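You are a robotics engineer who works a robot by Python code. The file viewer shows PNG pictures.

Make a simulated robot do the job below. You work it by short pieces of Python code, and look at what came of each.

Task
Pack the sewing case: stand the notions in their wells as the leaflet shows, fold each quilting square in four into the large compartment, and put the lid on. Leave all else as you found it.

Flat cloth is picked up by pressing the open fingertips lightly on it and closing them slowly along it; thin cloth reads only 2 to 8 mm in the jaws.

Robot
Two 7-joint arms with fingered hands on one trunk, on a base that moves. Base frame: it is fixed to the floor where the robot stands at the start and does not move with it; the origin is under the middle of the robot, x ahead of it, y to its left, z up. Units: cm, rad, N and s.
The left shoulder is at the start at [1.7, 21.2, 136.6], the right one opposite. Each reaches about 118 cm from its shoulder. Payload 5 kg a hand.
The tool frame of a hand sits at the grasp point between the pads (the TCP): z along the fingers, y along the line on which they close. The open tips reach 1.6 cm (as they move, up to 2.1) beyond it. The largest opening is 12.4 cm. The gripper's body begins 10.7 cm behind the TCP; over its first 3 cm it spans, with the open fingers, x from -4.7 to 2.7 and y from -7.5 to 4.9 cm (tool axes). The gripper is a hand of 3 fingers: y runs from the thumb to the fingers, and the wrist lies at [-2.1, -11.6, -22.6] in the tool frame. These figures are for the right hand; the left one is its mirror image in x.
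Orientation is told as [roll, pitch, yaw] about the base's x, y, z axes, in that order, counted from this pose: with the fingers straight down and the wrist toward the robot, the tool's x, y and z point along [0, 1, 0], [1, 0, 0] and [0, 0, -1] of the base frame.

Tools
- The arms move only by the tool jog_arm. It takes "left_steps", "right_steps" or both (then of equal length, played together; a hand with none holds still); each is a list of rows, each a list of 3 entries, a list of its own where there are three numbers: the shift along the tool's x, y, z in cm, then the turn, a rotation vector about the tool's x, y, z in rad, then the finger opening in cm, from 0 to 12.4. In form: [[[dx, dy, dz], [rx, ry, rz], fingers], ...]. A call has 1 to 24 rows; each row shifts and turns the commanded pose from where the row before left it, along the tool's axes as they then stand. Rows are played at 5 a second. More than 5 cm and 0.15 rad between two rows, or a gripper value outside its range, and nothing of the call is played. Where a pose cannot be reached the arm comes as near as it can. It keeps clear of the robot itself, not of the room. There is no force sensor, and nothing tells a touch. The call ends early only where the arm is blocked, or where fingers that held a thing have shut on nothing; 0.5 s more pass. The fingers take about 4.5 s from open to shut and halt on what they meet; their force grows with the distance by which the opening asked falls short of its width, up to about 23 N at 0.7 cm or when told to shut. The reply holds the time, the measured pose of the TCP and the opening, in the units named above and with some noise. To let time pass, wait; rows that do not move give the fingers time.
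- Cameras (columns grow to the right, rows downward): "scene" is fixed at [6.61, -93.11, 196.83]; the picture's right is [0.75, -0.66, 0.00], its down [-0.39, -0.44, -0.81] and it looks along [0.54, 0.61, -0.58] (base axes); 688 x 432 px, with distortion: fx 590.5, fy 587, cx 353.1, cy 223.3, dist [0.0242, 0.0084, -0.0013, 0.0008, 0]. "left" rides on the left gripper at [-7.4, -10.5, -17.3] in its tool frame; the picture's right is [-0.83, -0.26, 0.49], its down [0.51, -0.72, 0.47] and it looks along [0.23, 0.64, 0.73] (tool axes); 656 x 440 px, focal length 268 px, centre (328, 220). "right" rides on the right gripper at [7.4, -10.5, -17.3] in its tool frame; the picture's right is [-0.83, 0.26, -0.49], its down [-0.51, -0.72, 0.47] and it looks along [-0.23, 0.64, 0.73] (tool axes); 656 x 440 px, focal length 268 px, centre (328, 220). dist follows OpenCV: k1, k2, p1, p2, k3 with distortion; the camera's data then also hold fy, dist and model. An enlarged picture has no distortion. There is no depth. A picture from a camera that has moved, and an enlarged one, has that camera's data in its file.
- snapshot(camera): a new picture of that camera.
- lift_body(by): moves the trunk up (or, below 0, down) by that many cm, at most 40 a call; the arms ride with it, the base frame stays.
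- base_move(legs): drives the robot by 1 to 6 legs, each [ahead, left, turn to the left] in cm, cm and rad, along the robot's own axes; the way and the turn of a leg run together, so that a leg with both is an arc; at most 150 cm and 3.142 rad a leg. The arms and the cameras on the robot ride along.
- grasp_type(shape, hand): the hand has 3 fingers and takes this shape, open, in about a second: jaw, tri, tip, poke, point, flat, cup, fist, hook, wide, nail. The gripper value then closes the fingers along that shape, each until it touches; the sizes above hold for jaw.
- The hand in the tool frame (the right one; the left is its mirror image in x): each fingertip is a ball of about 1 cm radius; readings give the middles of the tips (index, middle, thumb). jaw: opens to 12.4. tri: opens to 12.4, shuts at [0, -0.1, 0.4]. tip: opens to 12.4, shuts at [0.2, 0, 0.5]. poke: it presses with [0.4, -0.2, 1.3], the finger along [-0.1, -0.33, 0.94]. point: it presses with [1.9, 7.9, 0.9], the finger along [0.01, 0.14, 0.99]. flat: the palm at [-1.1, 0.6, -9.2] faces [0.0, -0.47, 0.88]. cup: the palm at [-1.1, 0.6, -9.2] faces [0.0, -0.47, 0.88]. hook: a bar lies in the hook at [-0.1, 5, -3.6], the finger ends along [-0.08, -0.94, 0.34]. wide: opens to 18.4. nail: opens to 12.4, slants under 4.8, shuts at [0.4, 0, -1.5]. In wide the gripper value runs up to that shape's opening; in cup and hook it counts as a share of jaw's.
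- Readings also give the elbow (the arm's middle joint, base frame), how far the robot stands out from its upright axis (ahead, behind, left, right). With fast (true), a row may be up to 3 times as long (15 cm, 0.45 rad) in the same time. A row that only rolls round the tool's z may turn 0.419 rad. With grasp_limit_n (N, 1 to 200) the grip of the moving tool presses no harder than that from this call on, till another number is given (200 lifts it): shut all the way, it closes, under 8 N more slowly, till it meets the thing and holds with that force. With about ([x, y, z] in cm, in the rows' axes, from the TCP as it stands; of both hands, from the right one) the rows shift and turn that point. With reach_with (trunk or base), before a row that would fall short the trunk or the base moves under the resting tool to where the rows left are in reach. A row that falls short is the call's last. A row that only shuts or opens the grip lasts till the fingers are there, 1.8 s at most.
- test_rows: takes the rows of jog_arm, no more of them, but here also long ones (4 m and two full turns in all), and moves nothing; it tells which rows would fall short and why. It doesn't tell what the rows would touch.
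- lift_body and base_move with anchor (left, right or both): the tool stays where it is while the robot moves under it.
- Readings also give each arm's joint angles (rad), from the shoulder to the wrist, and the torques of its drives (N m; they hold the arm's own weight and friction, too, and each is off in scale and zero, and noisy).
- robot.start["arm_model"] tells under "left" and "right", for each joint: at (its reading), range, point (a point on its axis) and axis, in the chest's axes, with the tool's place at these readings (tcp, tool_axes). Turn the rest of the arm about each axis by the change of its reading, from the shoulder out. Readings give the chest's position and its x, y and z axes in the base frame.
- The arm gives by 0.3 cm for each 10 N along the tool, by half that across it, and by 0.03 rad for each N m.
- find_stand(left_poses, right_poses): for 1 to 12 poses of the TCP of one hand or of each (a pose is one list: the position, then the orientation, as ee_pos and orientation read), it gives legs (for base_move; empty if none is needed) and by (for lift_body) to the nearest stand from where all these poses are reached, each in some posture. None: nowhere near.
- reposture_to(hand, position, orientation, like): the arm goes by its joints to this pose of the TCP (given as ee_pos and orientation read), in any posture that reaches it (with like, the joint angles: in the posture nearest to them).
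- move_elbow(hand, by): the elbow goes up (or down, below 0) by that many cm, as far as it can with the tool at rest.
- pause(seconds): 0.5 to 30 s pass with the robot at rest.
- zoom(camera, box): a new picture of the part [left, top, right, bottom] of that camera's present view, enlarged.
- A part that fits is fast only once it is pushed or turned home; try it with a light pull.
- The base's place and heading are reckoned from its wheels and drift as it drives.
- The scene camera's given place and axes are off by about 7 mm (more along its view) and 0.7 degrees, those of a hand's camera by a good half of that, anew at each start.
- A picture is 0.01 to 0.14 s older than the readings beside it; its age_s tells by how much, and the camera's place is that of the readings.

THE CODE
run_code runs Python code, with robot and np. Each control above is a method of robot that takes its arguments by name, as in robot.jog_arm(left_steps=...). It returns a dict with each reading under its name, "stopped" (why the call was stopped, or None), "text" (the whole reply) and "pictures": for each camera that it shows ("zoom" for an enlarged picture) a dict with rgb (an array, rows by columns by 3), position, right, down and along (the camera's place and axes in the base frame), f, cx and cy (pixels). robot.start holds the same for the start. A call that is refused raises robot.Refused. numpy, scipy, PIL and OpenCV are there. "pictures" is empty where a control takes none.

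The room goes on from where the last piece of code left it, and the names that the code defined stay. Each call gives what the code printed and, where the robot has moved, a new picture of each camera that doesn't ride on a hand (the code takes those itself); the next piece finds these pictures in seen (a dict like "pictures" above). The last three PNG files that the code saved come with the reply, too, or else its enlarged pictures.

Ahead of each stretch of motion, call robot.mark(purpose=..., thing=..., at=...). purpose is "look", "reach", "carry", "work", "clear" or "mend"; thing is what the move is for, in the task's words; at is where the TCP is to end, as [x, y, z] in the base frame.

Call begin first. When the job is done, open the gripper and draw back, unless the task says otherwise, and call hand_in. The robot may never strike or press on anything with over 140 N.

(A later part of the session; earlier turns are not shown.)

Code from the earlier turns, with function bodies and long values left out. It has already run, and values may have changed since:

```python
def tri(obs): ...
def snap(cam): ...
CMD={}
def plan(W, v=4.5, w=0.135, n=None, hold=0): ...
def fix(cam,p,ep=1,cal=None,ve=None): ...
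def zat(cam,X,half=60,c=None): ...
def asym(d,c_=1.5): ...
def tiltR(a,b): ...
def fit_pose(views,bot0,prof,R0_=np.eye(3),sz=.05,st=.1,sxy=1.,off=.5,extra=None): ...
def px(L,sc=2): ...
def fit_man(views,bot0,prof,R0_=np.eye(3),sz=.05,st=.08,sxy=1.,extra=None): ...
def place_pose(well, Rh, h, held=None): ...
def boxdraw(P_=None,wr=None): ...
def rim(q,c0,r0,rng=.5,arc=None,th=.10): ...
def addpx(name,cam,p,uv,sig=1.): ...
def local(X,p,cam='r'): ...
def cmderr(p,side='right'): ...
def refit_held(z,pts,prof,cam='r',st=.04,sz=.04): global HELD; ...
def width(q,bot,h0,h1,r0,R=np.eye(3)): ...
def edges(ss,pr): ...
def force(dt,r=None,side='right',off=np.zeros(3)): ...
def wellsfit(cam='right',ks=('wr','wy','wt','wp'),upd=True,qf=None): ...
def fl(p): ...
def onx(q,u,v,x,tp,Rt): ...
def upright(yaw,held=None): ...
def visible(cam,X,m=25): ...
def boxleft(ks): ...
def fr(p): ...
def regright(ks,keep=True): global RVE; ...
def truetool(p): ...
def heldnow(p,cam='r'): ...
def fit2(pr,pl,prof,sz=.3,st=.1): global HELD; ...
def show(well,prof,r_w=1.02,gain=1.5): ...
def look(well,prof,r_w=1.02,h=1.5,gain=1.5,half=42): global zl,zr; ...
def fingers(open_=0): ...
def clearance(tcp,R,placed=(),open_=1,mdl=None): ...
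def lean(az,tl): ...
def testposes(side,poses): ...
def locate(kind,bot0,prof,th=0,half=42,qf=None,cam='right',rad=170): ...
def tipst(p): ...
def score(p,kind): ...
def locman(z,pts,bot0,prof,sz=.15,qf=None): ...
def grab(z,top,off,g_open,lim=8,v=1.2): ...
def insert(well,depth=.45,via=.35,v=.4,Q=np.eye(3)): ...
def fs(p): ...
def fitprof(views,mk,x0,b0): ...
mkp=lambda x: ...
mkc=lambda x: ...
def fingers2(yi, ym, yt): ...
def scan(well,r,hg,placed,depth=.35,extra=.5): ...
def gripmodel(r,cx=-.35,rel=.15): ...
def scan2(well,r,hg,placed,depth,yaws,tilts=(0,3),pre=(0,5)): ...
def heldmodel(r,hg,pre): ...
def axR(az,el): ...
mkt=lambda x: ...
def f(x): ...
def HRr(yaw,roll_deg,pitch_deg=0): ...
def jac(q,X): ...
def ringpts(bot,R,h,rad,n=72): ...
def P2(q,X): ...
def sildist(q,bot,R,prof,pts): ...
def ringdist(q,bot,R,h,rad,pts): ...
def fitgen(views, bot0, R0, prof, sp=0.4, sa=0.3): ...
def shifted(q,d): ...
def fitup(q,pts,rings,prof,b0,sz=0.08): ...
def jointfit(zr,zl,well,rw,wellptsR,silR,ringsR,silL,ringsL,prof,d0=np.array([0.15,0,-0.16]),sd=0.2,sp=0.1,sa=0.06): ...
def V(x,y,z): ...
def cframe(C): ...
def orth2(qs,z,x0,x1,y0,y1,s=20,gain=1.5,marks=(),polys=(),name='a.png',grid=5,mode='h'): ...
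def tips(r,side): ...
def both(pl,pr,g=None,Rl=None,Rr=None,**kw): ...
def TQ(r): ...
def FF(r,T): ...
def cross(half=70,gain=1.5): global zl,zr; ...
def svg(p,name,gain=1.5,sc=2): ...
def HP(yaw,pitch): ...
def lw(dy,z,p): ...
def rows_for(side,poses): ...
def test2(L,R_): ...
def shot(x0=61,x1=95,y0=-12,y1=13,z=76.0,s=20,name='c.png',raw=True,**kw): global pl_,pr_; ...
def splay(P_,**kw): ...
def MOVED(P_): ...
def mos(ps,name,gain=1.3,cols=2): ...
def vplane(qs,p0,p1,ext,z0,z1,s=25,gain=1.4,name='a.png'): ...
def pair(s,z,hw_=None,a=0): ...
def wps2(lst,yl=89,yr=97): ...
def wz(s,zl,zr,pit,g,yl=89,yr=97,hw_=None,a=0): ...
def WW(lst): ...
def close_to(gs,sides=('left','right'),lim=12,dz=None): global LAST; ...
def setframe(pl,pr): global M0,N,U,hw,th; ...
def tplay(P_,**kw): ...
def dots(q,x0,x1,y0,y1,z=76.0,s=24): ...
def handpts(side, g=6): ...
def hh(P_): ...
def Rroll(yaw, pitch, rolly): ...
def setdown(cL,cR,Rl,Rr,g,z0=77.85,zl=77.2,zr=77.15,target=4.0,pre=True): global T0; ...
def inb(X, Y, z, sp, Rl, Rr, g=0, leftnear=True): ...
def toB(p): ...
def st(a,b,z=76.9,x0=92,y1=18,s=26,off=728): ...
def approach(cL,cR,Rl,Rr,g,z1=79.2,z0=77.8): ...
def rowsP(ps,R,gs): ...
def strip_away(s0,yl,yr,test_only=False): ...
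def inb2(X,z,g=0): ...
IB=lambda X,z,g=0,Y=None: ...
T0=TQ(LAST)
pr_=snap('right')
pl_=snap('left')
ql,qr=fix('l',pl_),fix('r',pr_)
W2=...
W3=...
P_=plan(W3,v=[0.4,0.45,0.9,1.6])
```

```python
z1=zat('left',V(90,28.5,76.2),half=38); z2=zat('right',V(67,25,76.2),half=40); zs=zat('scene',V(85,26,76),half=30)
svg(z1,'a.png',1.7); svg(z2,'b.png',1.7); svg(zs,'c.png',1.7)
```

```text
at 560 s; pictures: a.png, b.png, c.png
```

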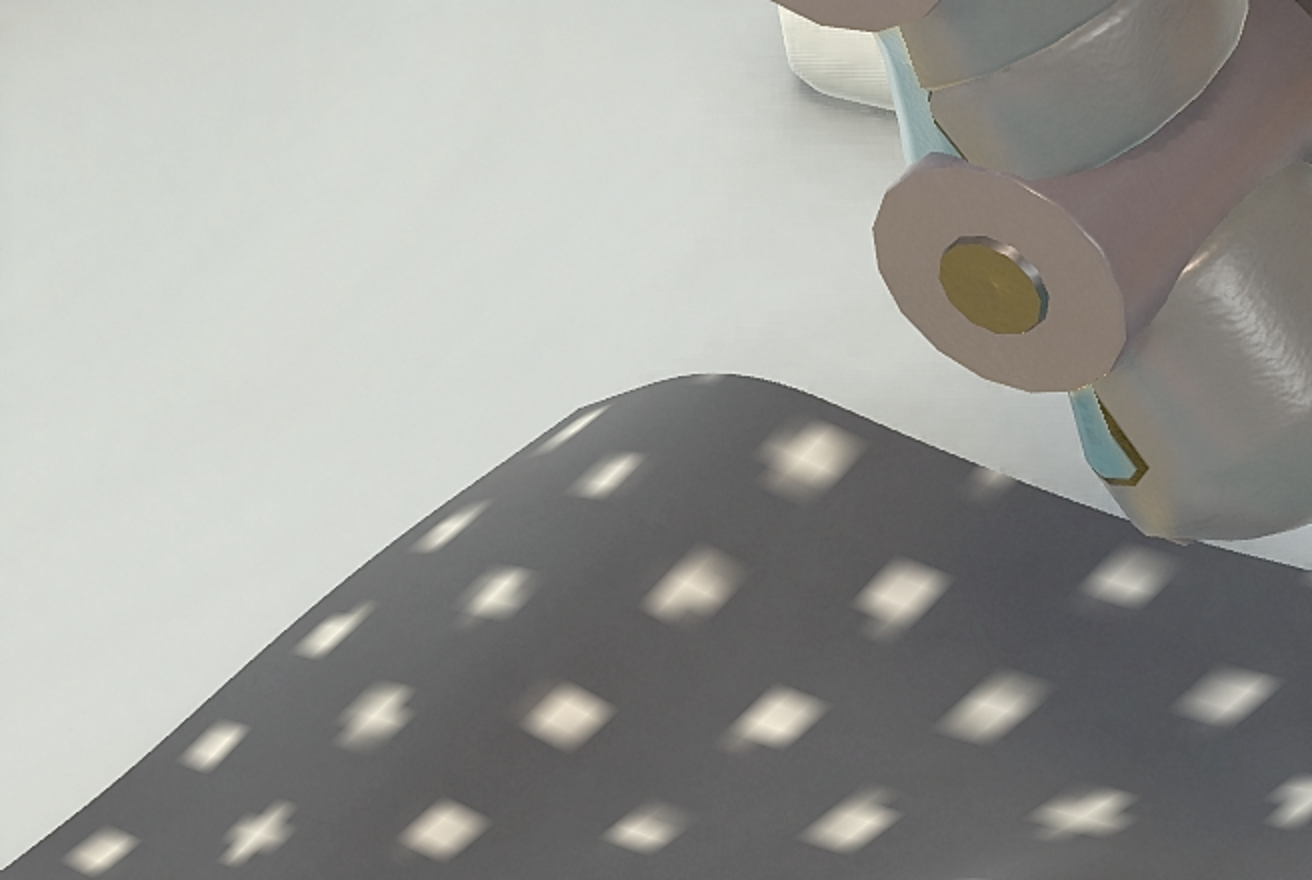

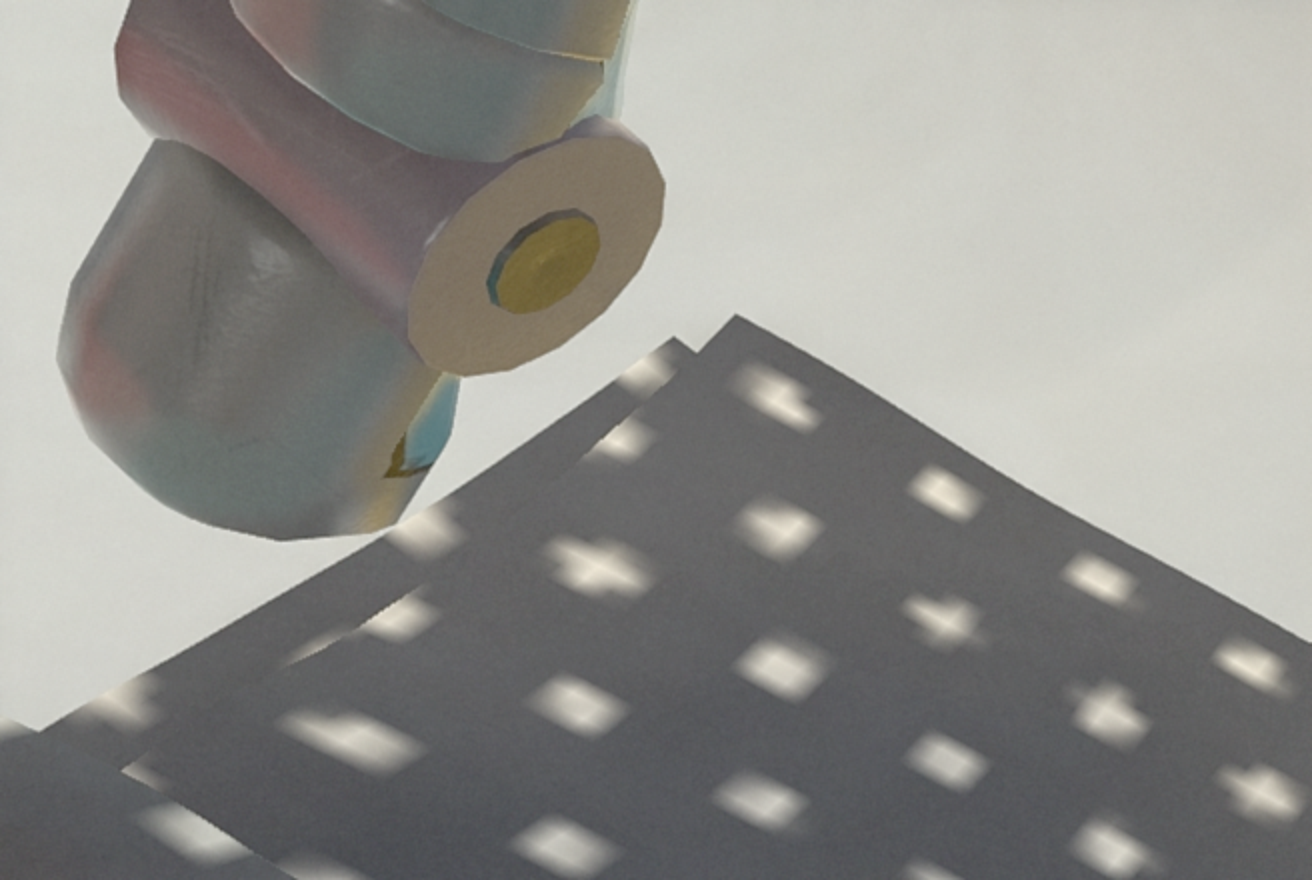

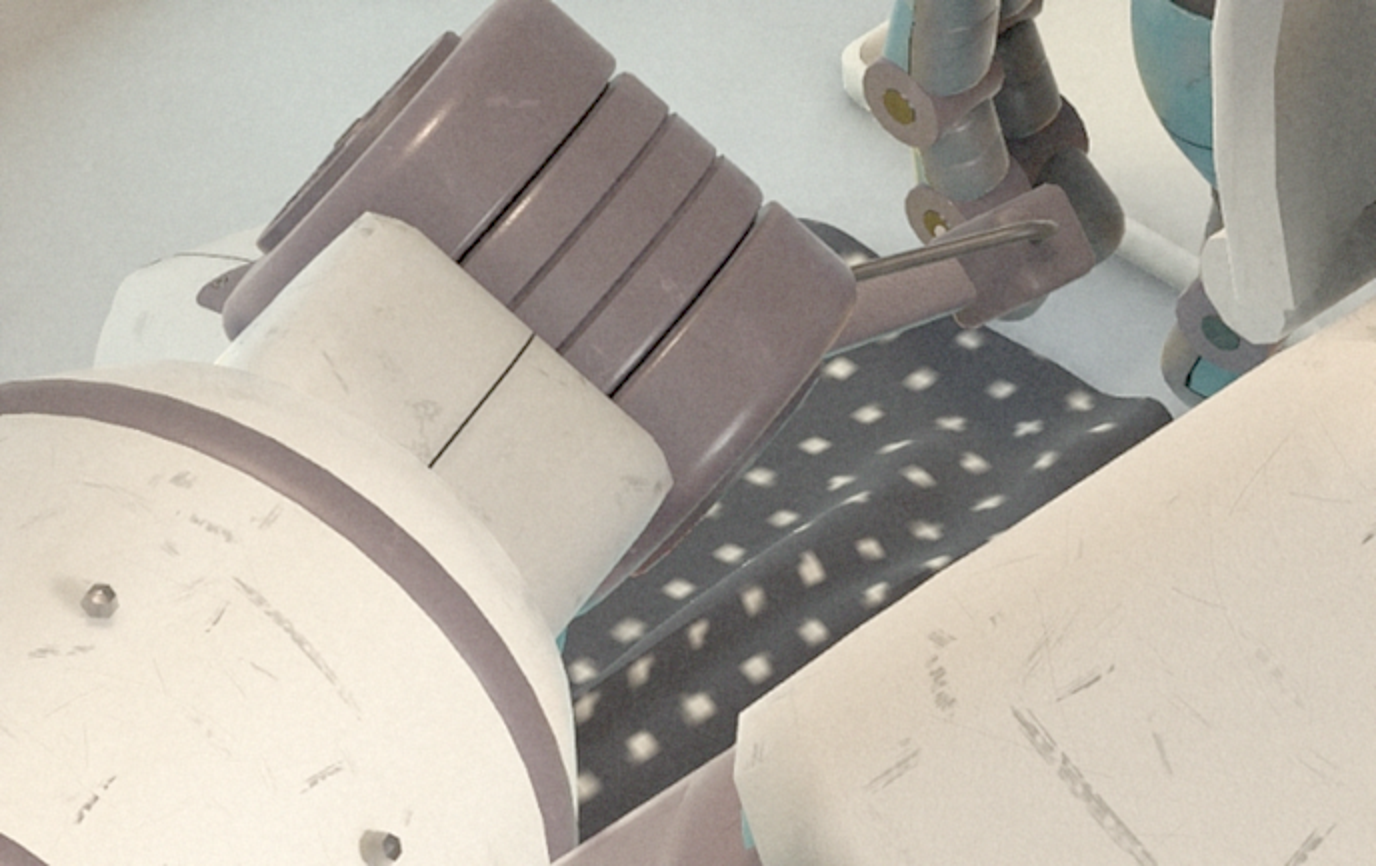

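```python
ya=8.0; g=6.2
RL2=Rroll(ya,-0.3,8); RR2=Rroll(ya+180,0.0,0)
cL=V(79.8,19.3,0); cR=V(78.8,26.6,0)
W={'left':[(V(71.3,16.8,83),HP(55,0),4.0),(V(75.3,18.3,82),Rroll(22,0,6),5.3),(cL+V(0,0,80.0),RL2,g)],
   'right':[(V(88.8,23,83.5),HP(134,0),4.0),(V(83.7,27.2,82),HP(173,0),5.3),(cR+V(0,0,80.0),RR2,g)]}
P_=plan(W,v=[3.0,3.0,2.2]); print(len(P_['left'][0]),hh(P_))
robot.mark(purpose='reach',thing='black quilting square',at=[78.8,26.6,77.2])
if min(hh(P_))>0.5:
    r,ok=tplay(P_)
    shot(61,97,10,36,z=76.2,s=18)
```

```text
13 [4.4, 6.9, 9.5, 9.0, 7.7, 5.8, 4.0, 2.5, 2.1, 2.7, 1.7, 1.4, 1.6]
left t 562.7 pos [79.76, 19.32, 80.0] err [-0.04  0.02  0.  ] rot err [-0.001, -0.003, 0.001] open 6.1 elbow [33.99, -7.3, 116.61] chest z 136.97
right t 562.7 pos [78.74, 26.74, 80.23] err [-0.06  0.14  0.23] rot err [0.003, 0.007, 0.002] open 5.97 elbow [116.3, -4.29, 110.79] chest z 136.97
at 563 s; pictures: scene, a.png, b.png, c.png
```

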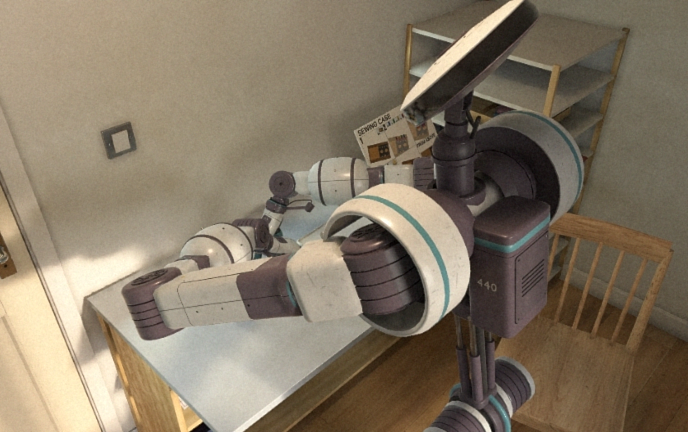

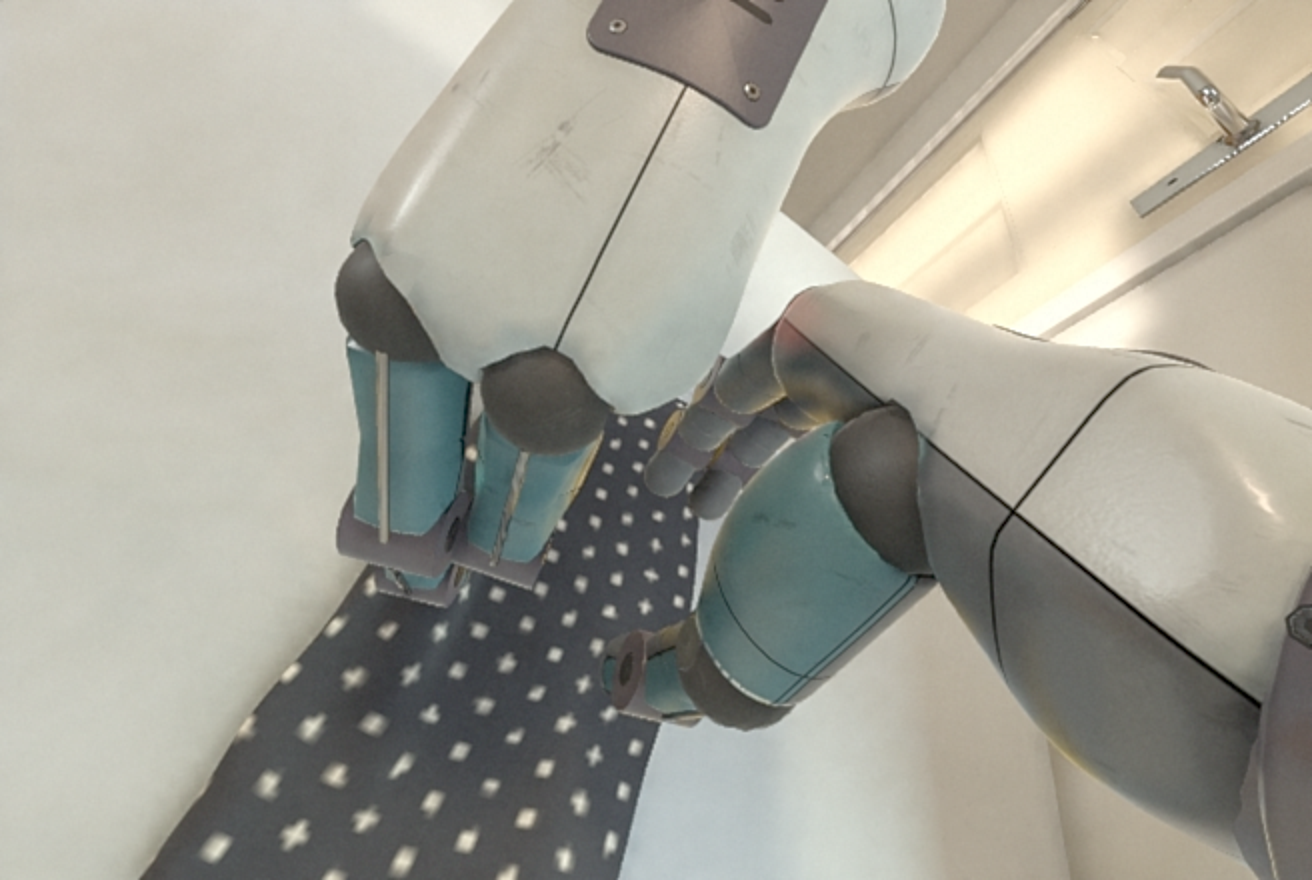

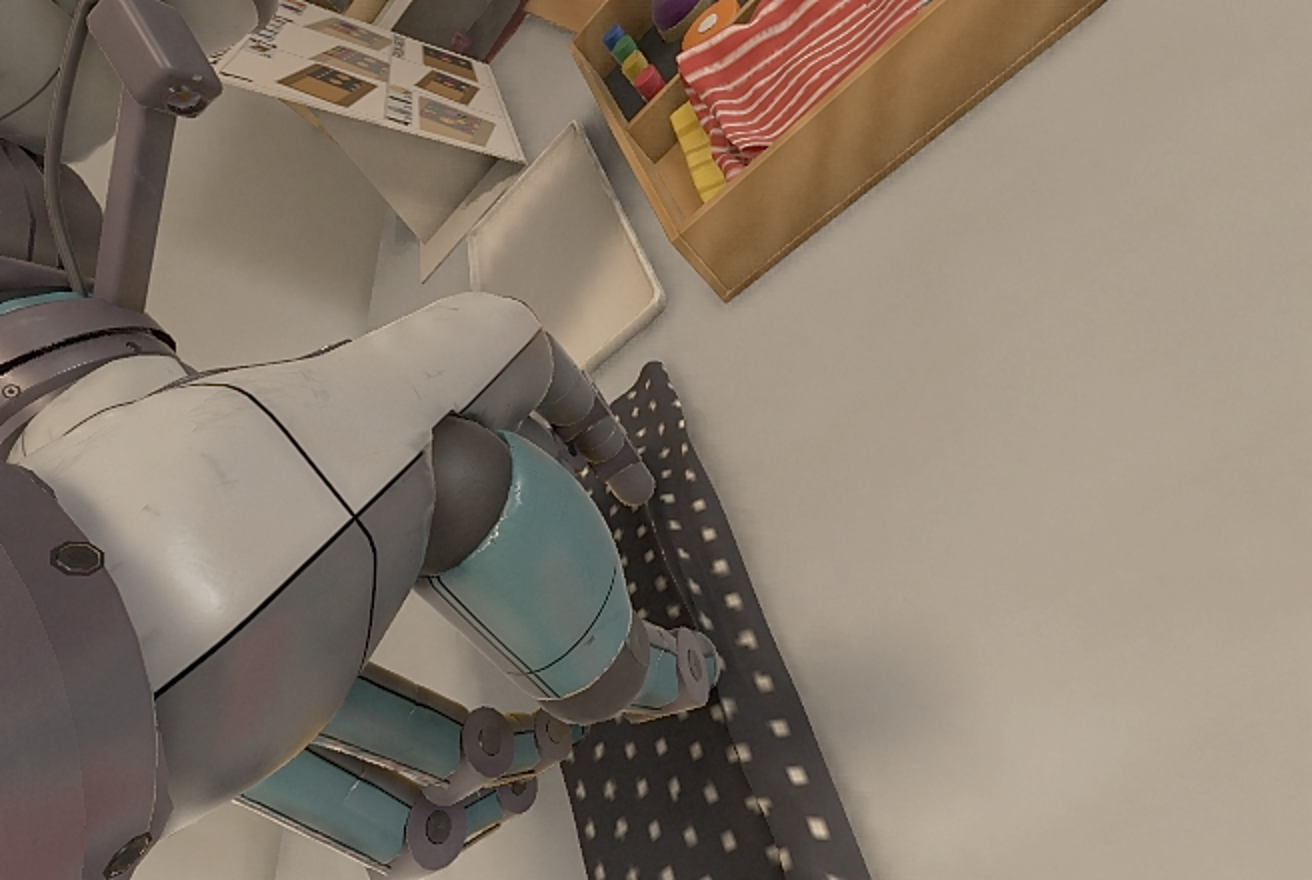

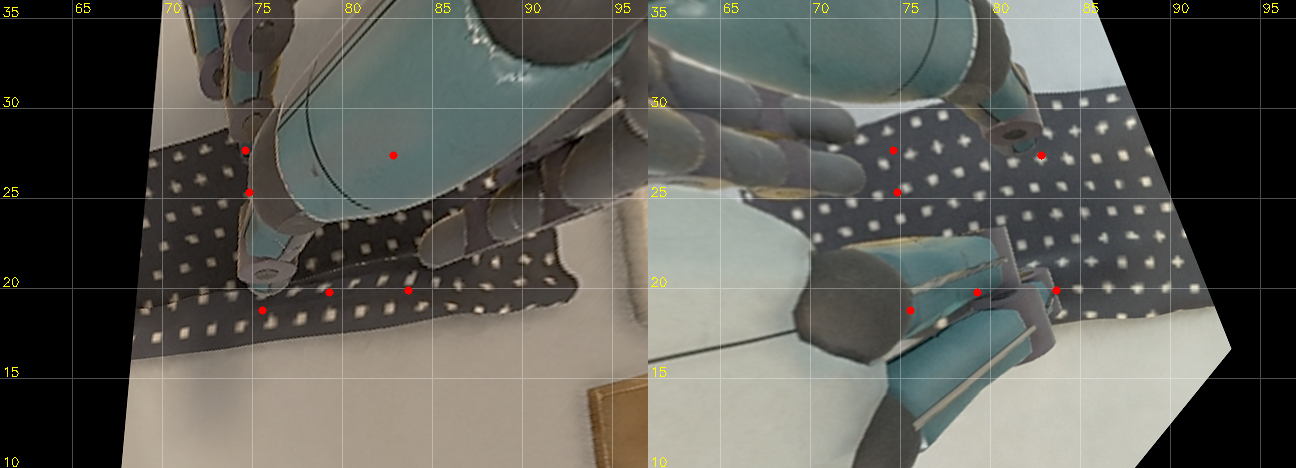

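```python
CMD['right'][0]=CMD['right'][0]+V(-0.05,0.1,0.18)
r,F=setdown(cL,cR,RL2,RR2,g,zl=77.17,zr=77.15,pre=True)
shot(61,97,10,36,z=76.2,s=18,raw=False)
```

```text
left t 564.3 pos [79.76, 19.3, 77.85] err [-0.04  0.    0.  ] rot err [-0.001, -0.003, 0.003] open 6.1 elbow [34.59, -7.61, 115.5] chest z 137.02
right t 564.3 pos [78.76, 26.55, 77.86] err [-0.04 -0.05  0.01] rot err [0.0, 0.007, -0.002] open 6.0 elbow [115.7, -4.49, 110.27] chest z 137.02
left t 565.3 pos [79.8, 19.27, 77.36] err [ 0.   -0.03  0.19] rot err [0.001, -0.01, 0.003] open 6.08 elbow [34.72, -7.81, 115.17] chest z 137.05
right t 565.3 pos [78.76, 26.53, 77.45] err [-0.04 -0.07  0.3 ] rot err [0.002, 0.009, -0.002] open 6.03 elbow [115.49, -4.59, 110.1] chest z 137.05
{'left': array([-0.9,  0.2,  5. ]), 'right': array([ 0. , -0.5,  3.8])}
[[-0.05, 3.97, 0.53], [1.3, -0.46, -5.64], [0.02, -4.23, 0.3]] [[0.85, 4.04, 0.52], [-1.48, 3.96, 0.46], [0.03, -4.19, 0.36]]
at 565 s; pictures: scene, c.png
```

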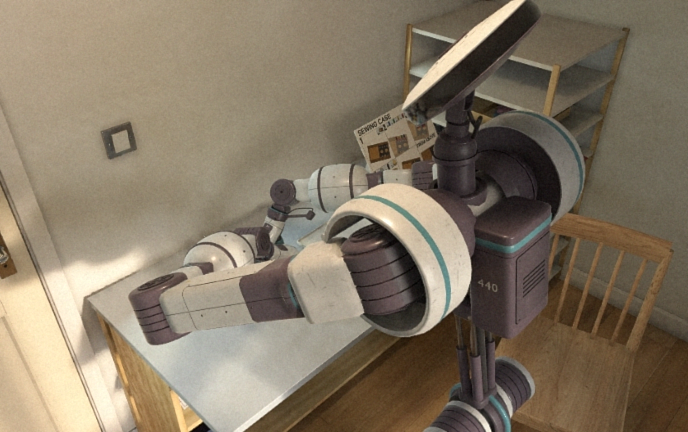

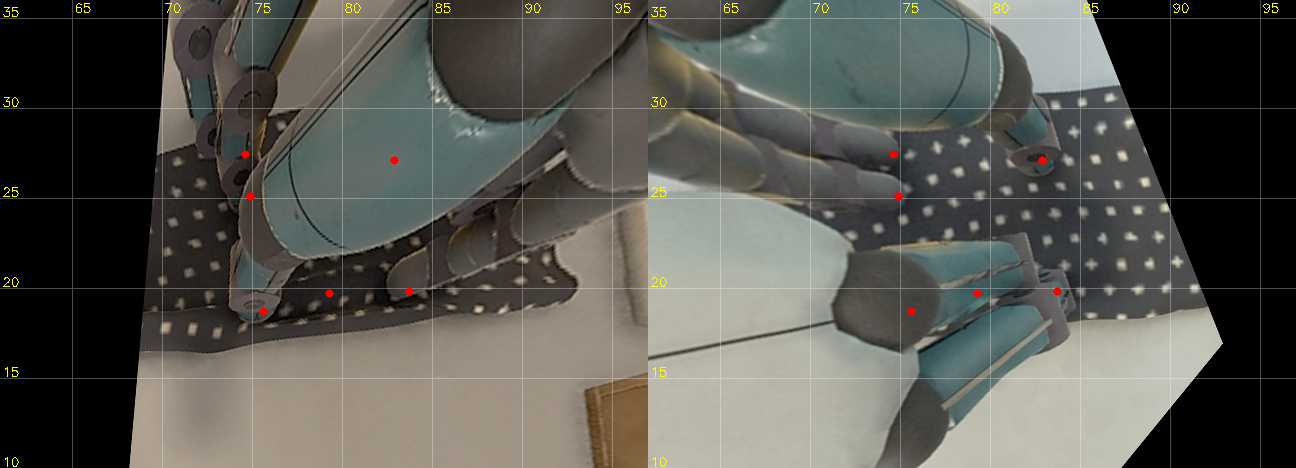

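```python
robot.mark(purpose='work',thing='black quilting square',at=[78.8,26.6,77.2])
r=close_to([5.85,5.5,5.15,4.8,4.45,4.1,3.75],dz={'left':[0.0,0.02,0.0,0.02,0.0,0.02,0.0],'right':[0.0,0.02,0.0,0.02,0,0,0]})
print(FF(r,T0))
shot(61,97,10,36,z=76.2,s=18,raw=True)
```

```text
left t 568.4 open 2.9 [[-0.24, 2.1, 0.41], [1.37, -0.34, -6.83], [0.04, -2.25, 0.26]] [79.84, 19.32, 77.37] None
right t 568.4 open 3.5 [[0.8, 2.68, 0.44], [-1.54, 2.8, 0.42], [0.0, -2.42, 0.26]] [78.77, 26.54, 77.41] None
{'left': array([0.5, 0.1, 4.8]), 'right': array([0.7, 0.1, 4.1])}
at 569 s; pictures: scene, a.png, b.png, c.png
```

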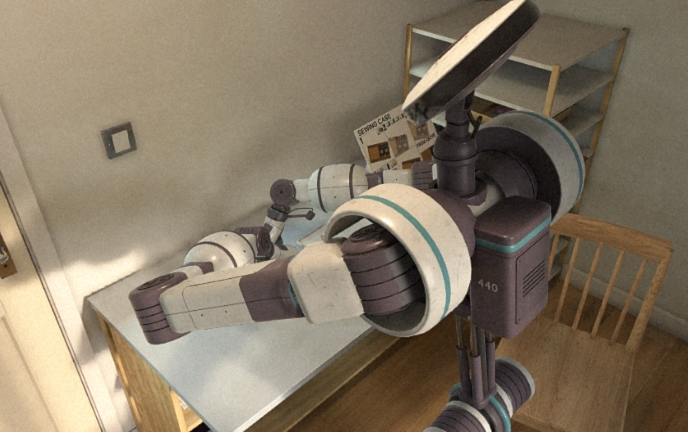

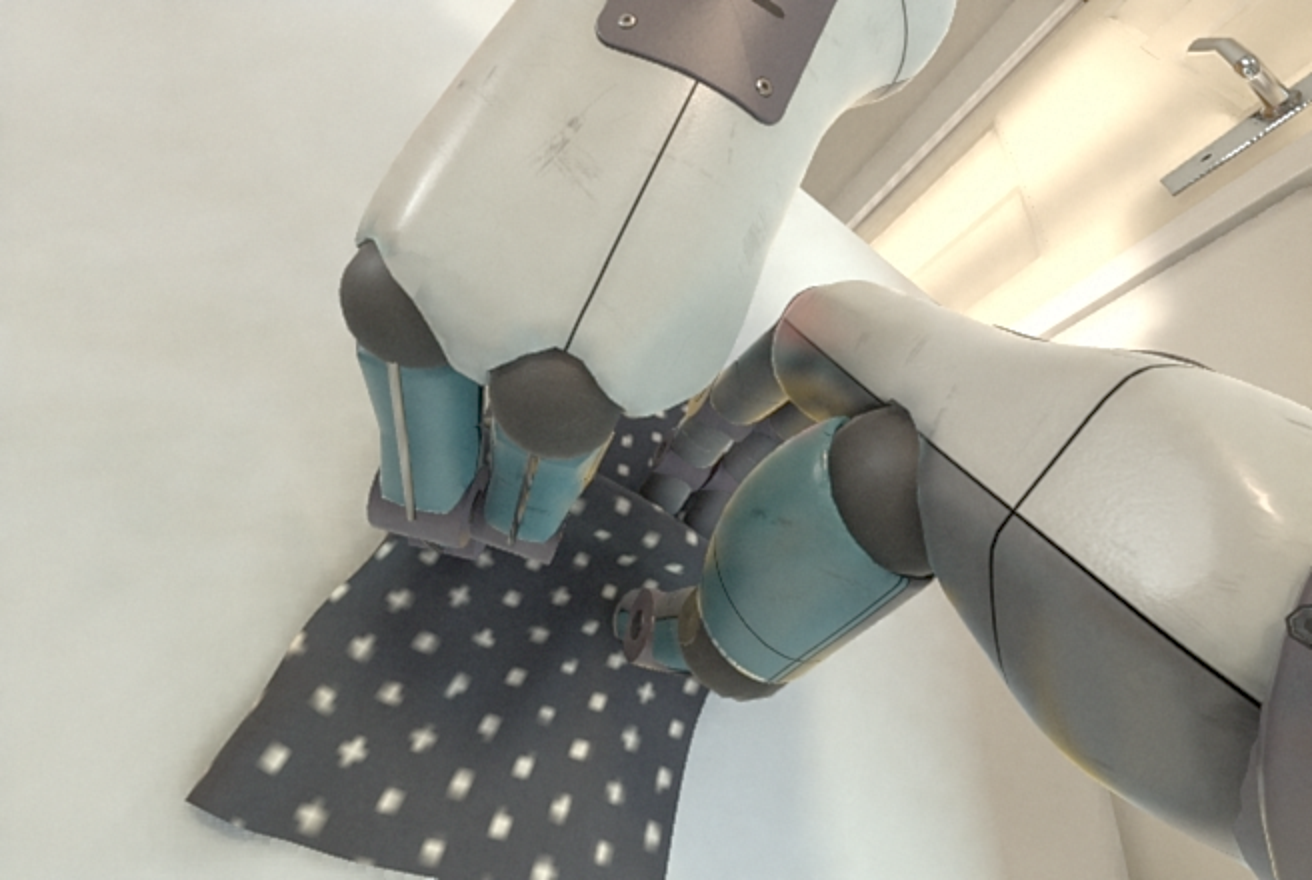

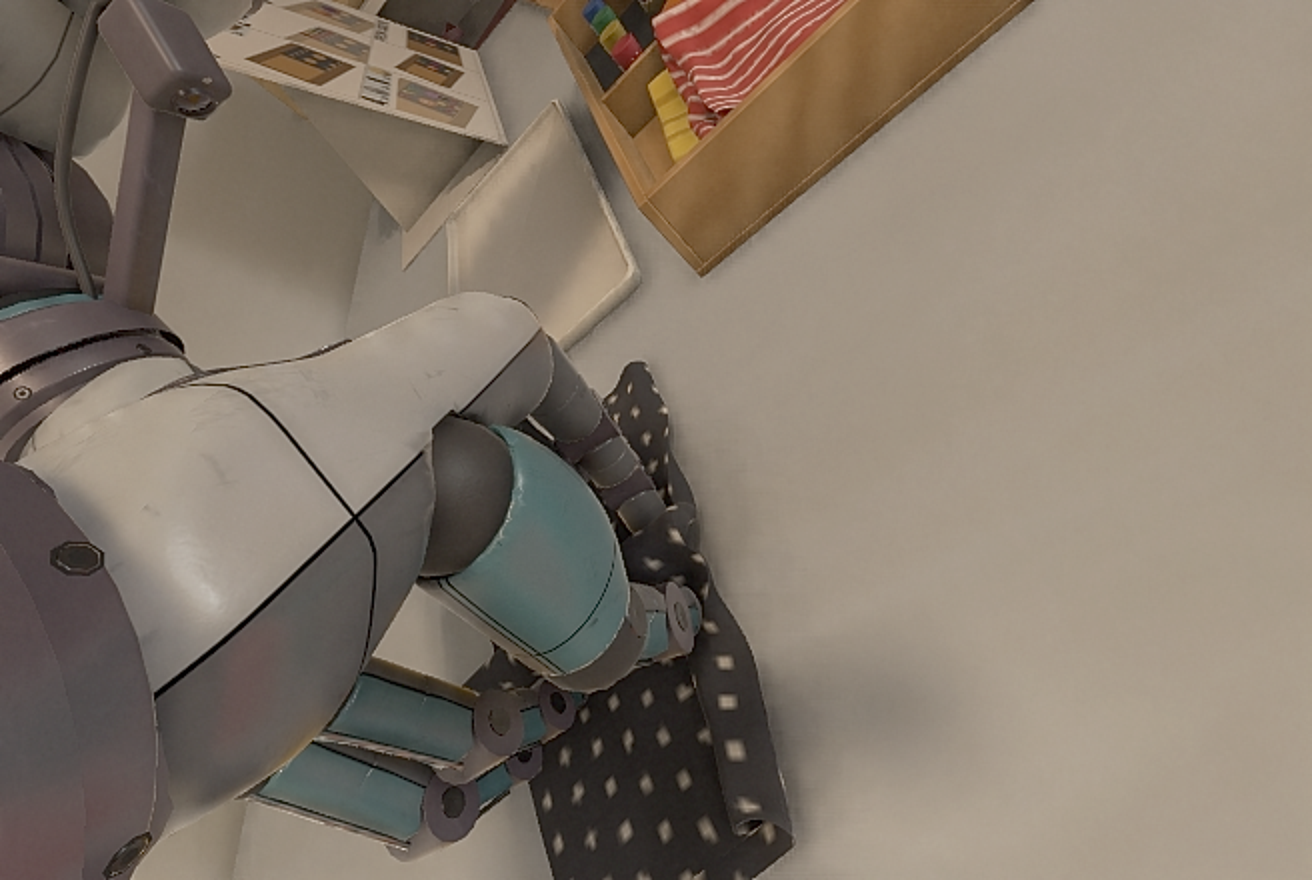

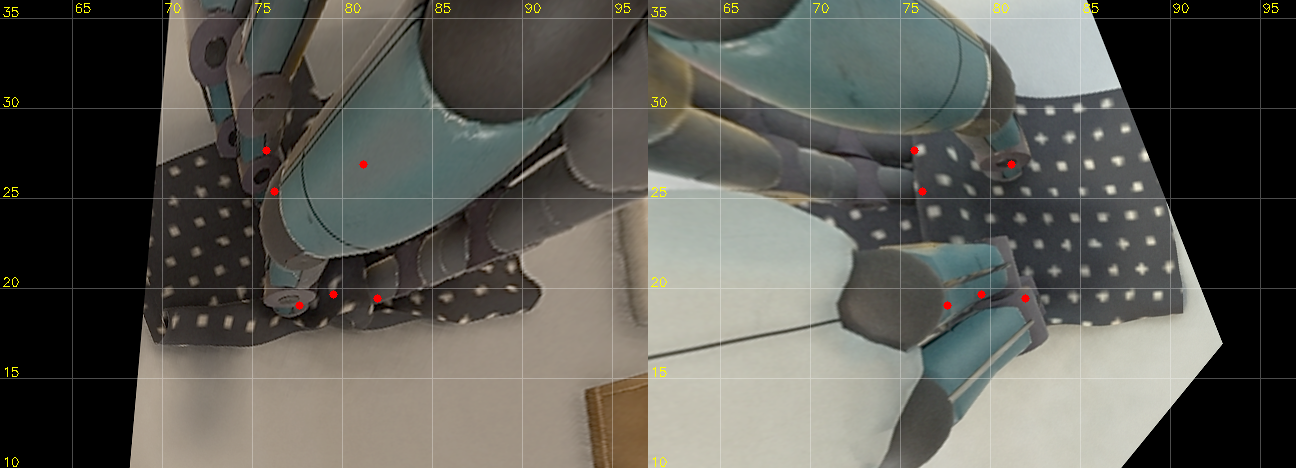

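```python
r=close_to([3.4,3.05,2.7,2.35,2.0,1.65,1.3],dz={'left':[0.02,0.02,0.02,0.0,0.0,0.0,0],'right':[0.02,0.03,0.03,0.02,0.02,0,0]})
print(FF(r,T0))
r=close_to([0,0],dz={'left':[0,0],'right':[0.02,0]})
shot(61,97,10,36,z=76.2,s=18,raw=False)
z1=zat('right',V(78.8,25,77),half=60); z2=zat('left',V(79.8,18.5,77.5),half=60)
svg(z1,'a.png',1.7); svg(z2,'b.png',1.9)
```

```text
left t 571.2 open 1.3 [[-0.25, 1.21, 0.28], [1.19, -0.32, -7.07], [-0.09, -0.98, 0.18]] [79.81, 19.32, 77.31] None
right t 571.2 open 1.55 [[0.82, 1.3, 0.31], [-1.42, 1.44, 0.27], [0.1, -0.63, 0.0]] [78.78, 26.56, 77.25] None
{'left': array([0.3, 0.1, 4.7]), 'right': array([-0.1,  0. ,  2.5])}
left t 572.2 open 0.9 [[-0.36, 1.05, 0.41], [1.19, -0.32, -7.07], [-0.09, -0.98, 0.18]] [79.83, 19.33, 77.38] None
right t 572.2 open 1.12 [[0.82, 1.3, 0.31], [-1.46, 1.42, 0.45], [0.11, -0.6, 0.14]] [78.77, 26.56, 77.28] None
at 572 s; pictures: scene, c.png, a.png, b.png
```

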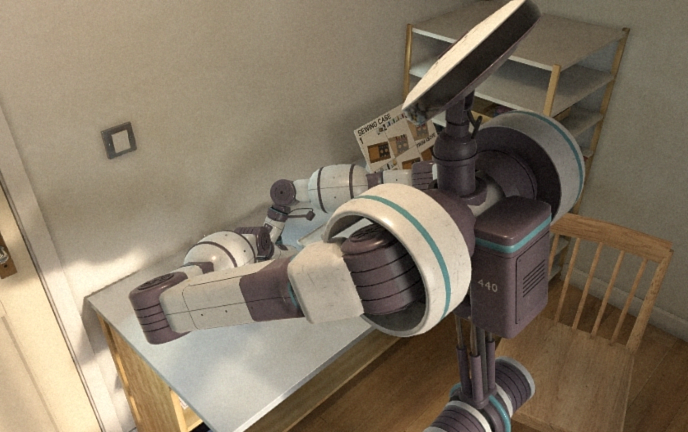

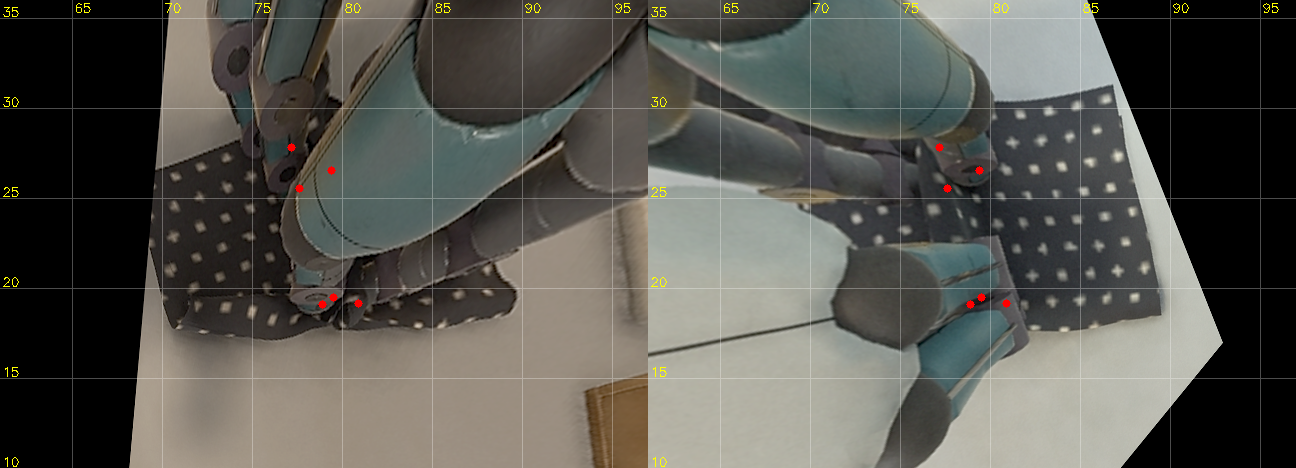

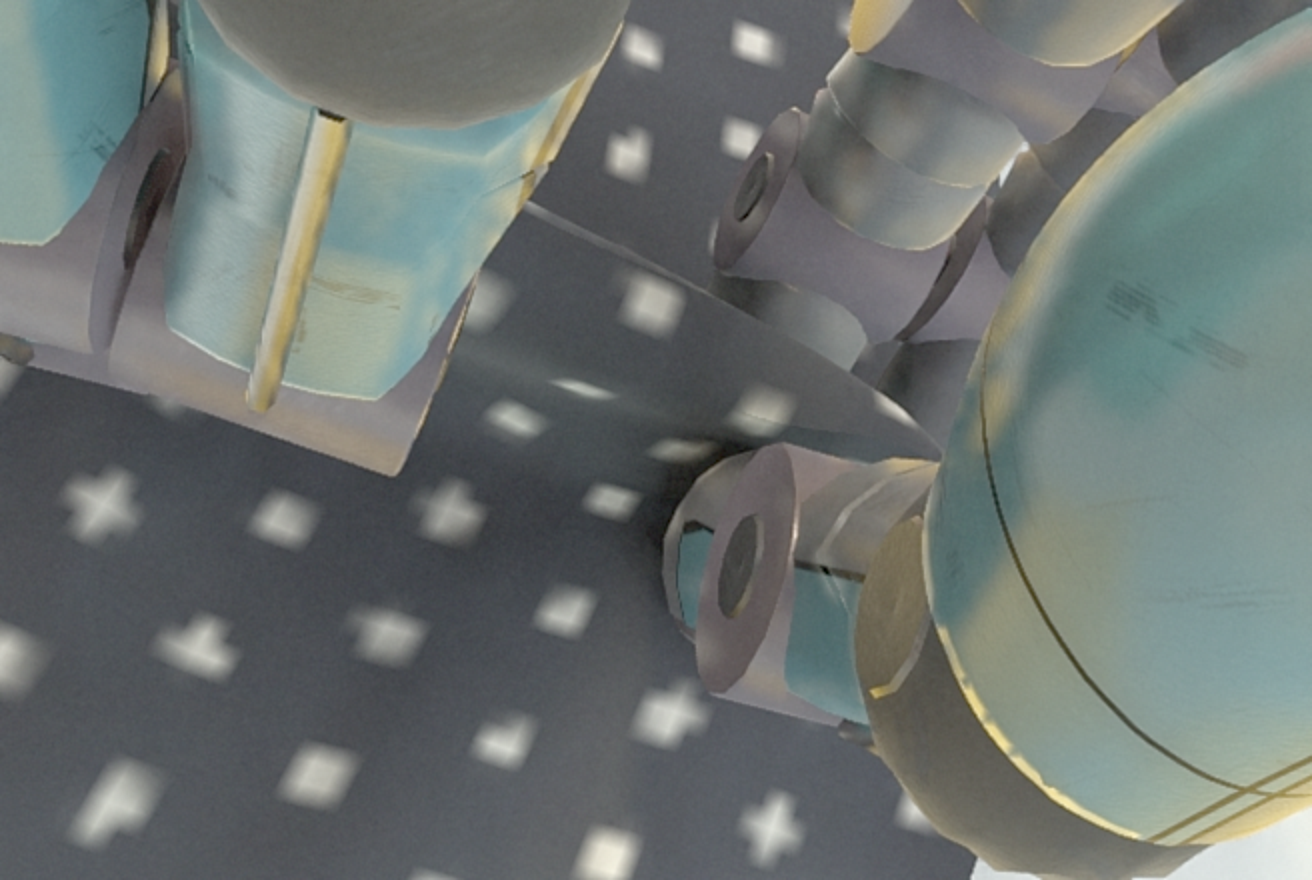

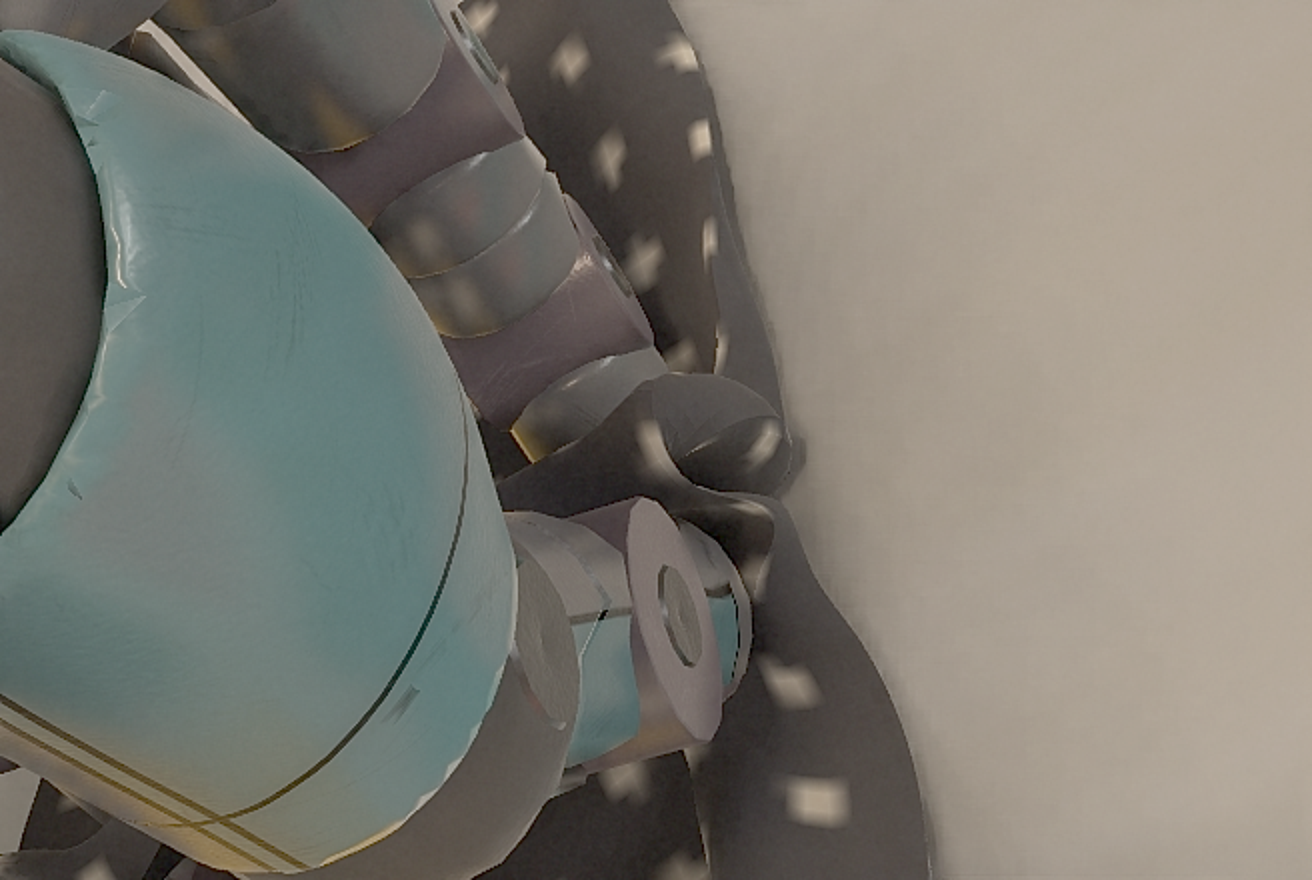

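```python
pL=CMD['left'][0].copy(); pR=CMD['right'][0].copy()
r,ok=tplay(plan({'left':[(V(pL[0],pL[1],81.3),RL2,0),(V(pL[0],pL[1],86),RL2,0),(V(pL[0]+1,pL[1]-1,91.5),RL2,0)],'right':[(V(pR[0],pR[1],81.3),RR2,0),(V(pR[0],pR[1],86),RR2,0),(V(pR[0]+1,pR[1]-1,91.5),RR2,0)]},v=[1.0,1.5,2.0]))
print(r['left_fingertips'],r['right_fingertips'])
c_=(CMD['left'][0]+CMD['right'][0])/2-V(0,0,7)
z1=zat('right',c_,half=110); z2=zat('left',c_-V(0,3,0),half=110); pl_=snap('left'); plK=pl_
svg(z1,'a.png',1.7); svg(z2,'b.png',1.9); svg(pl_,'c.png',1.5)
```

```text
left t 575.2 pos [80.75, 18.32, 91.53] err [-0.05  0.    0.03] rot err [-0.001, -0.0, 0.001] open 0.57 elbow [31.8, -6.2, 122.11] chest z 137.04
right t 575.2 pos [79.88, 25.49, 91.65] err [ 0.08 -0.11  0.15] rot err [0.0, 0.0, -0.0] open 0.97 elbow [120.6, -3.79, 115.39] chest z 137.04
[[-0.35, 1.08, 0.36], [1.21, -0.3, -7.0], [0.02, -0.86, 0.31]] [[0.98, 1.22, 0.26], [-1.5, 1.14, 0.32], [0.11, -0.6, 0.14]]
at 576 s; pictures: scene, a.png, b.png, c.png
```

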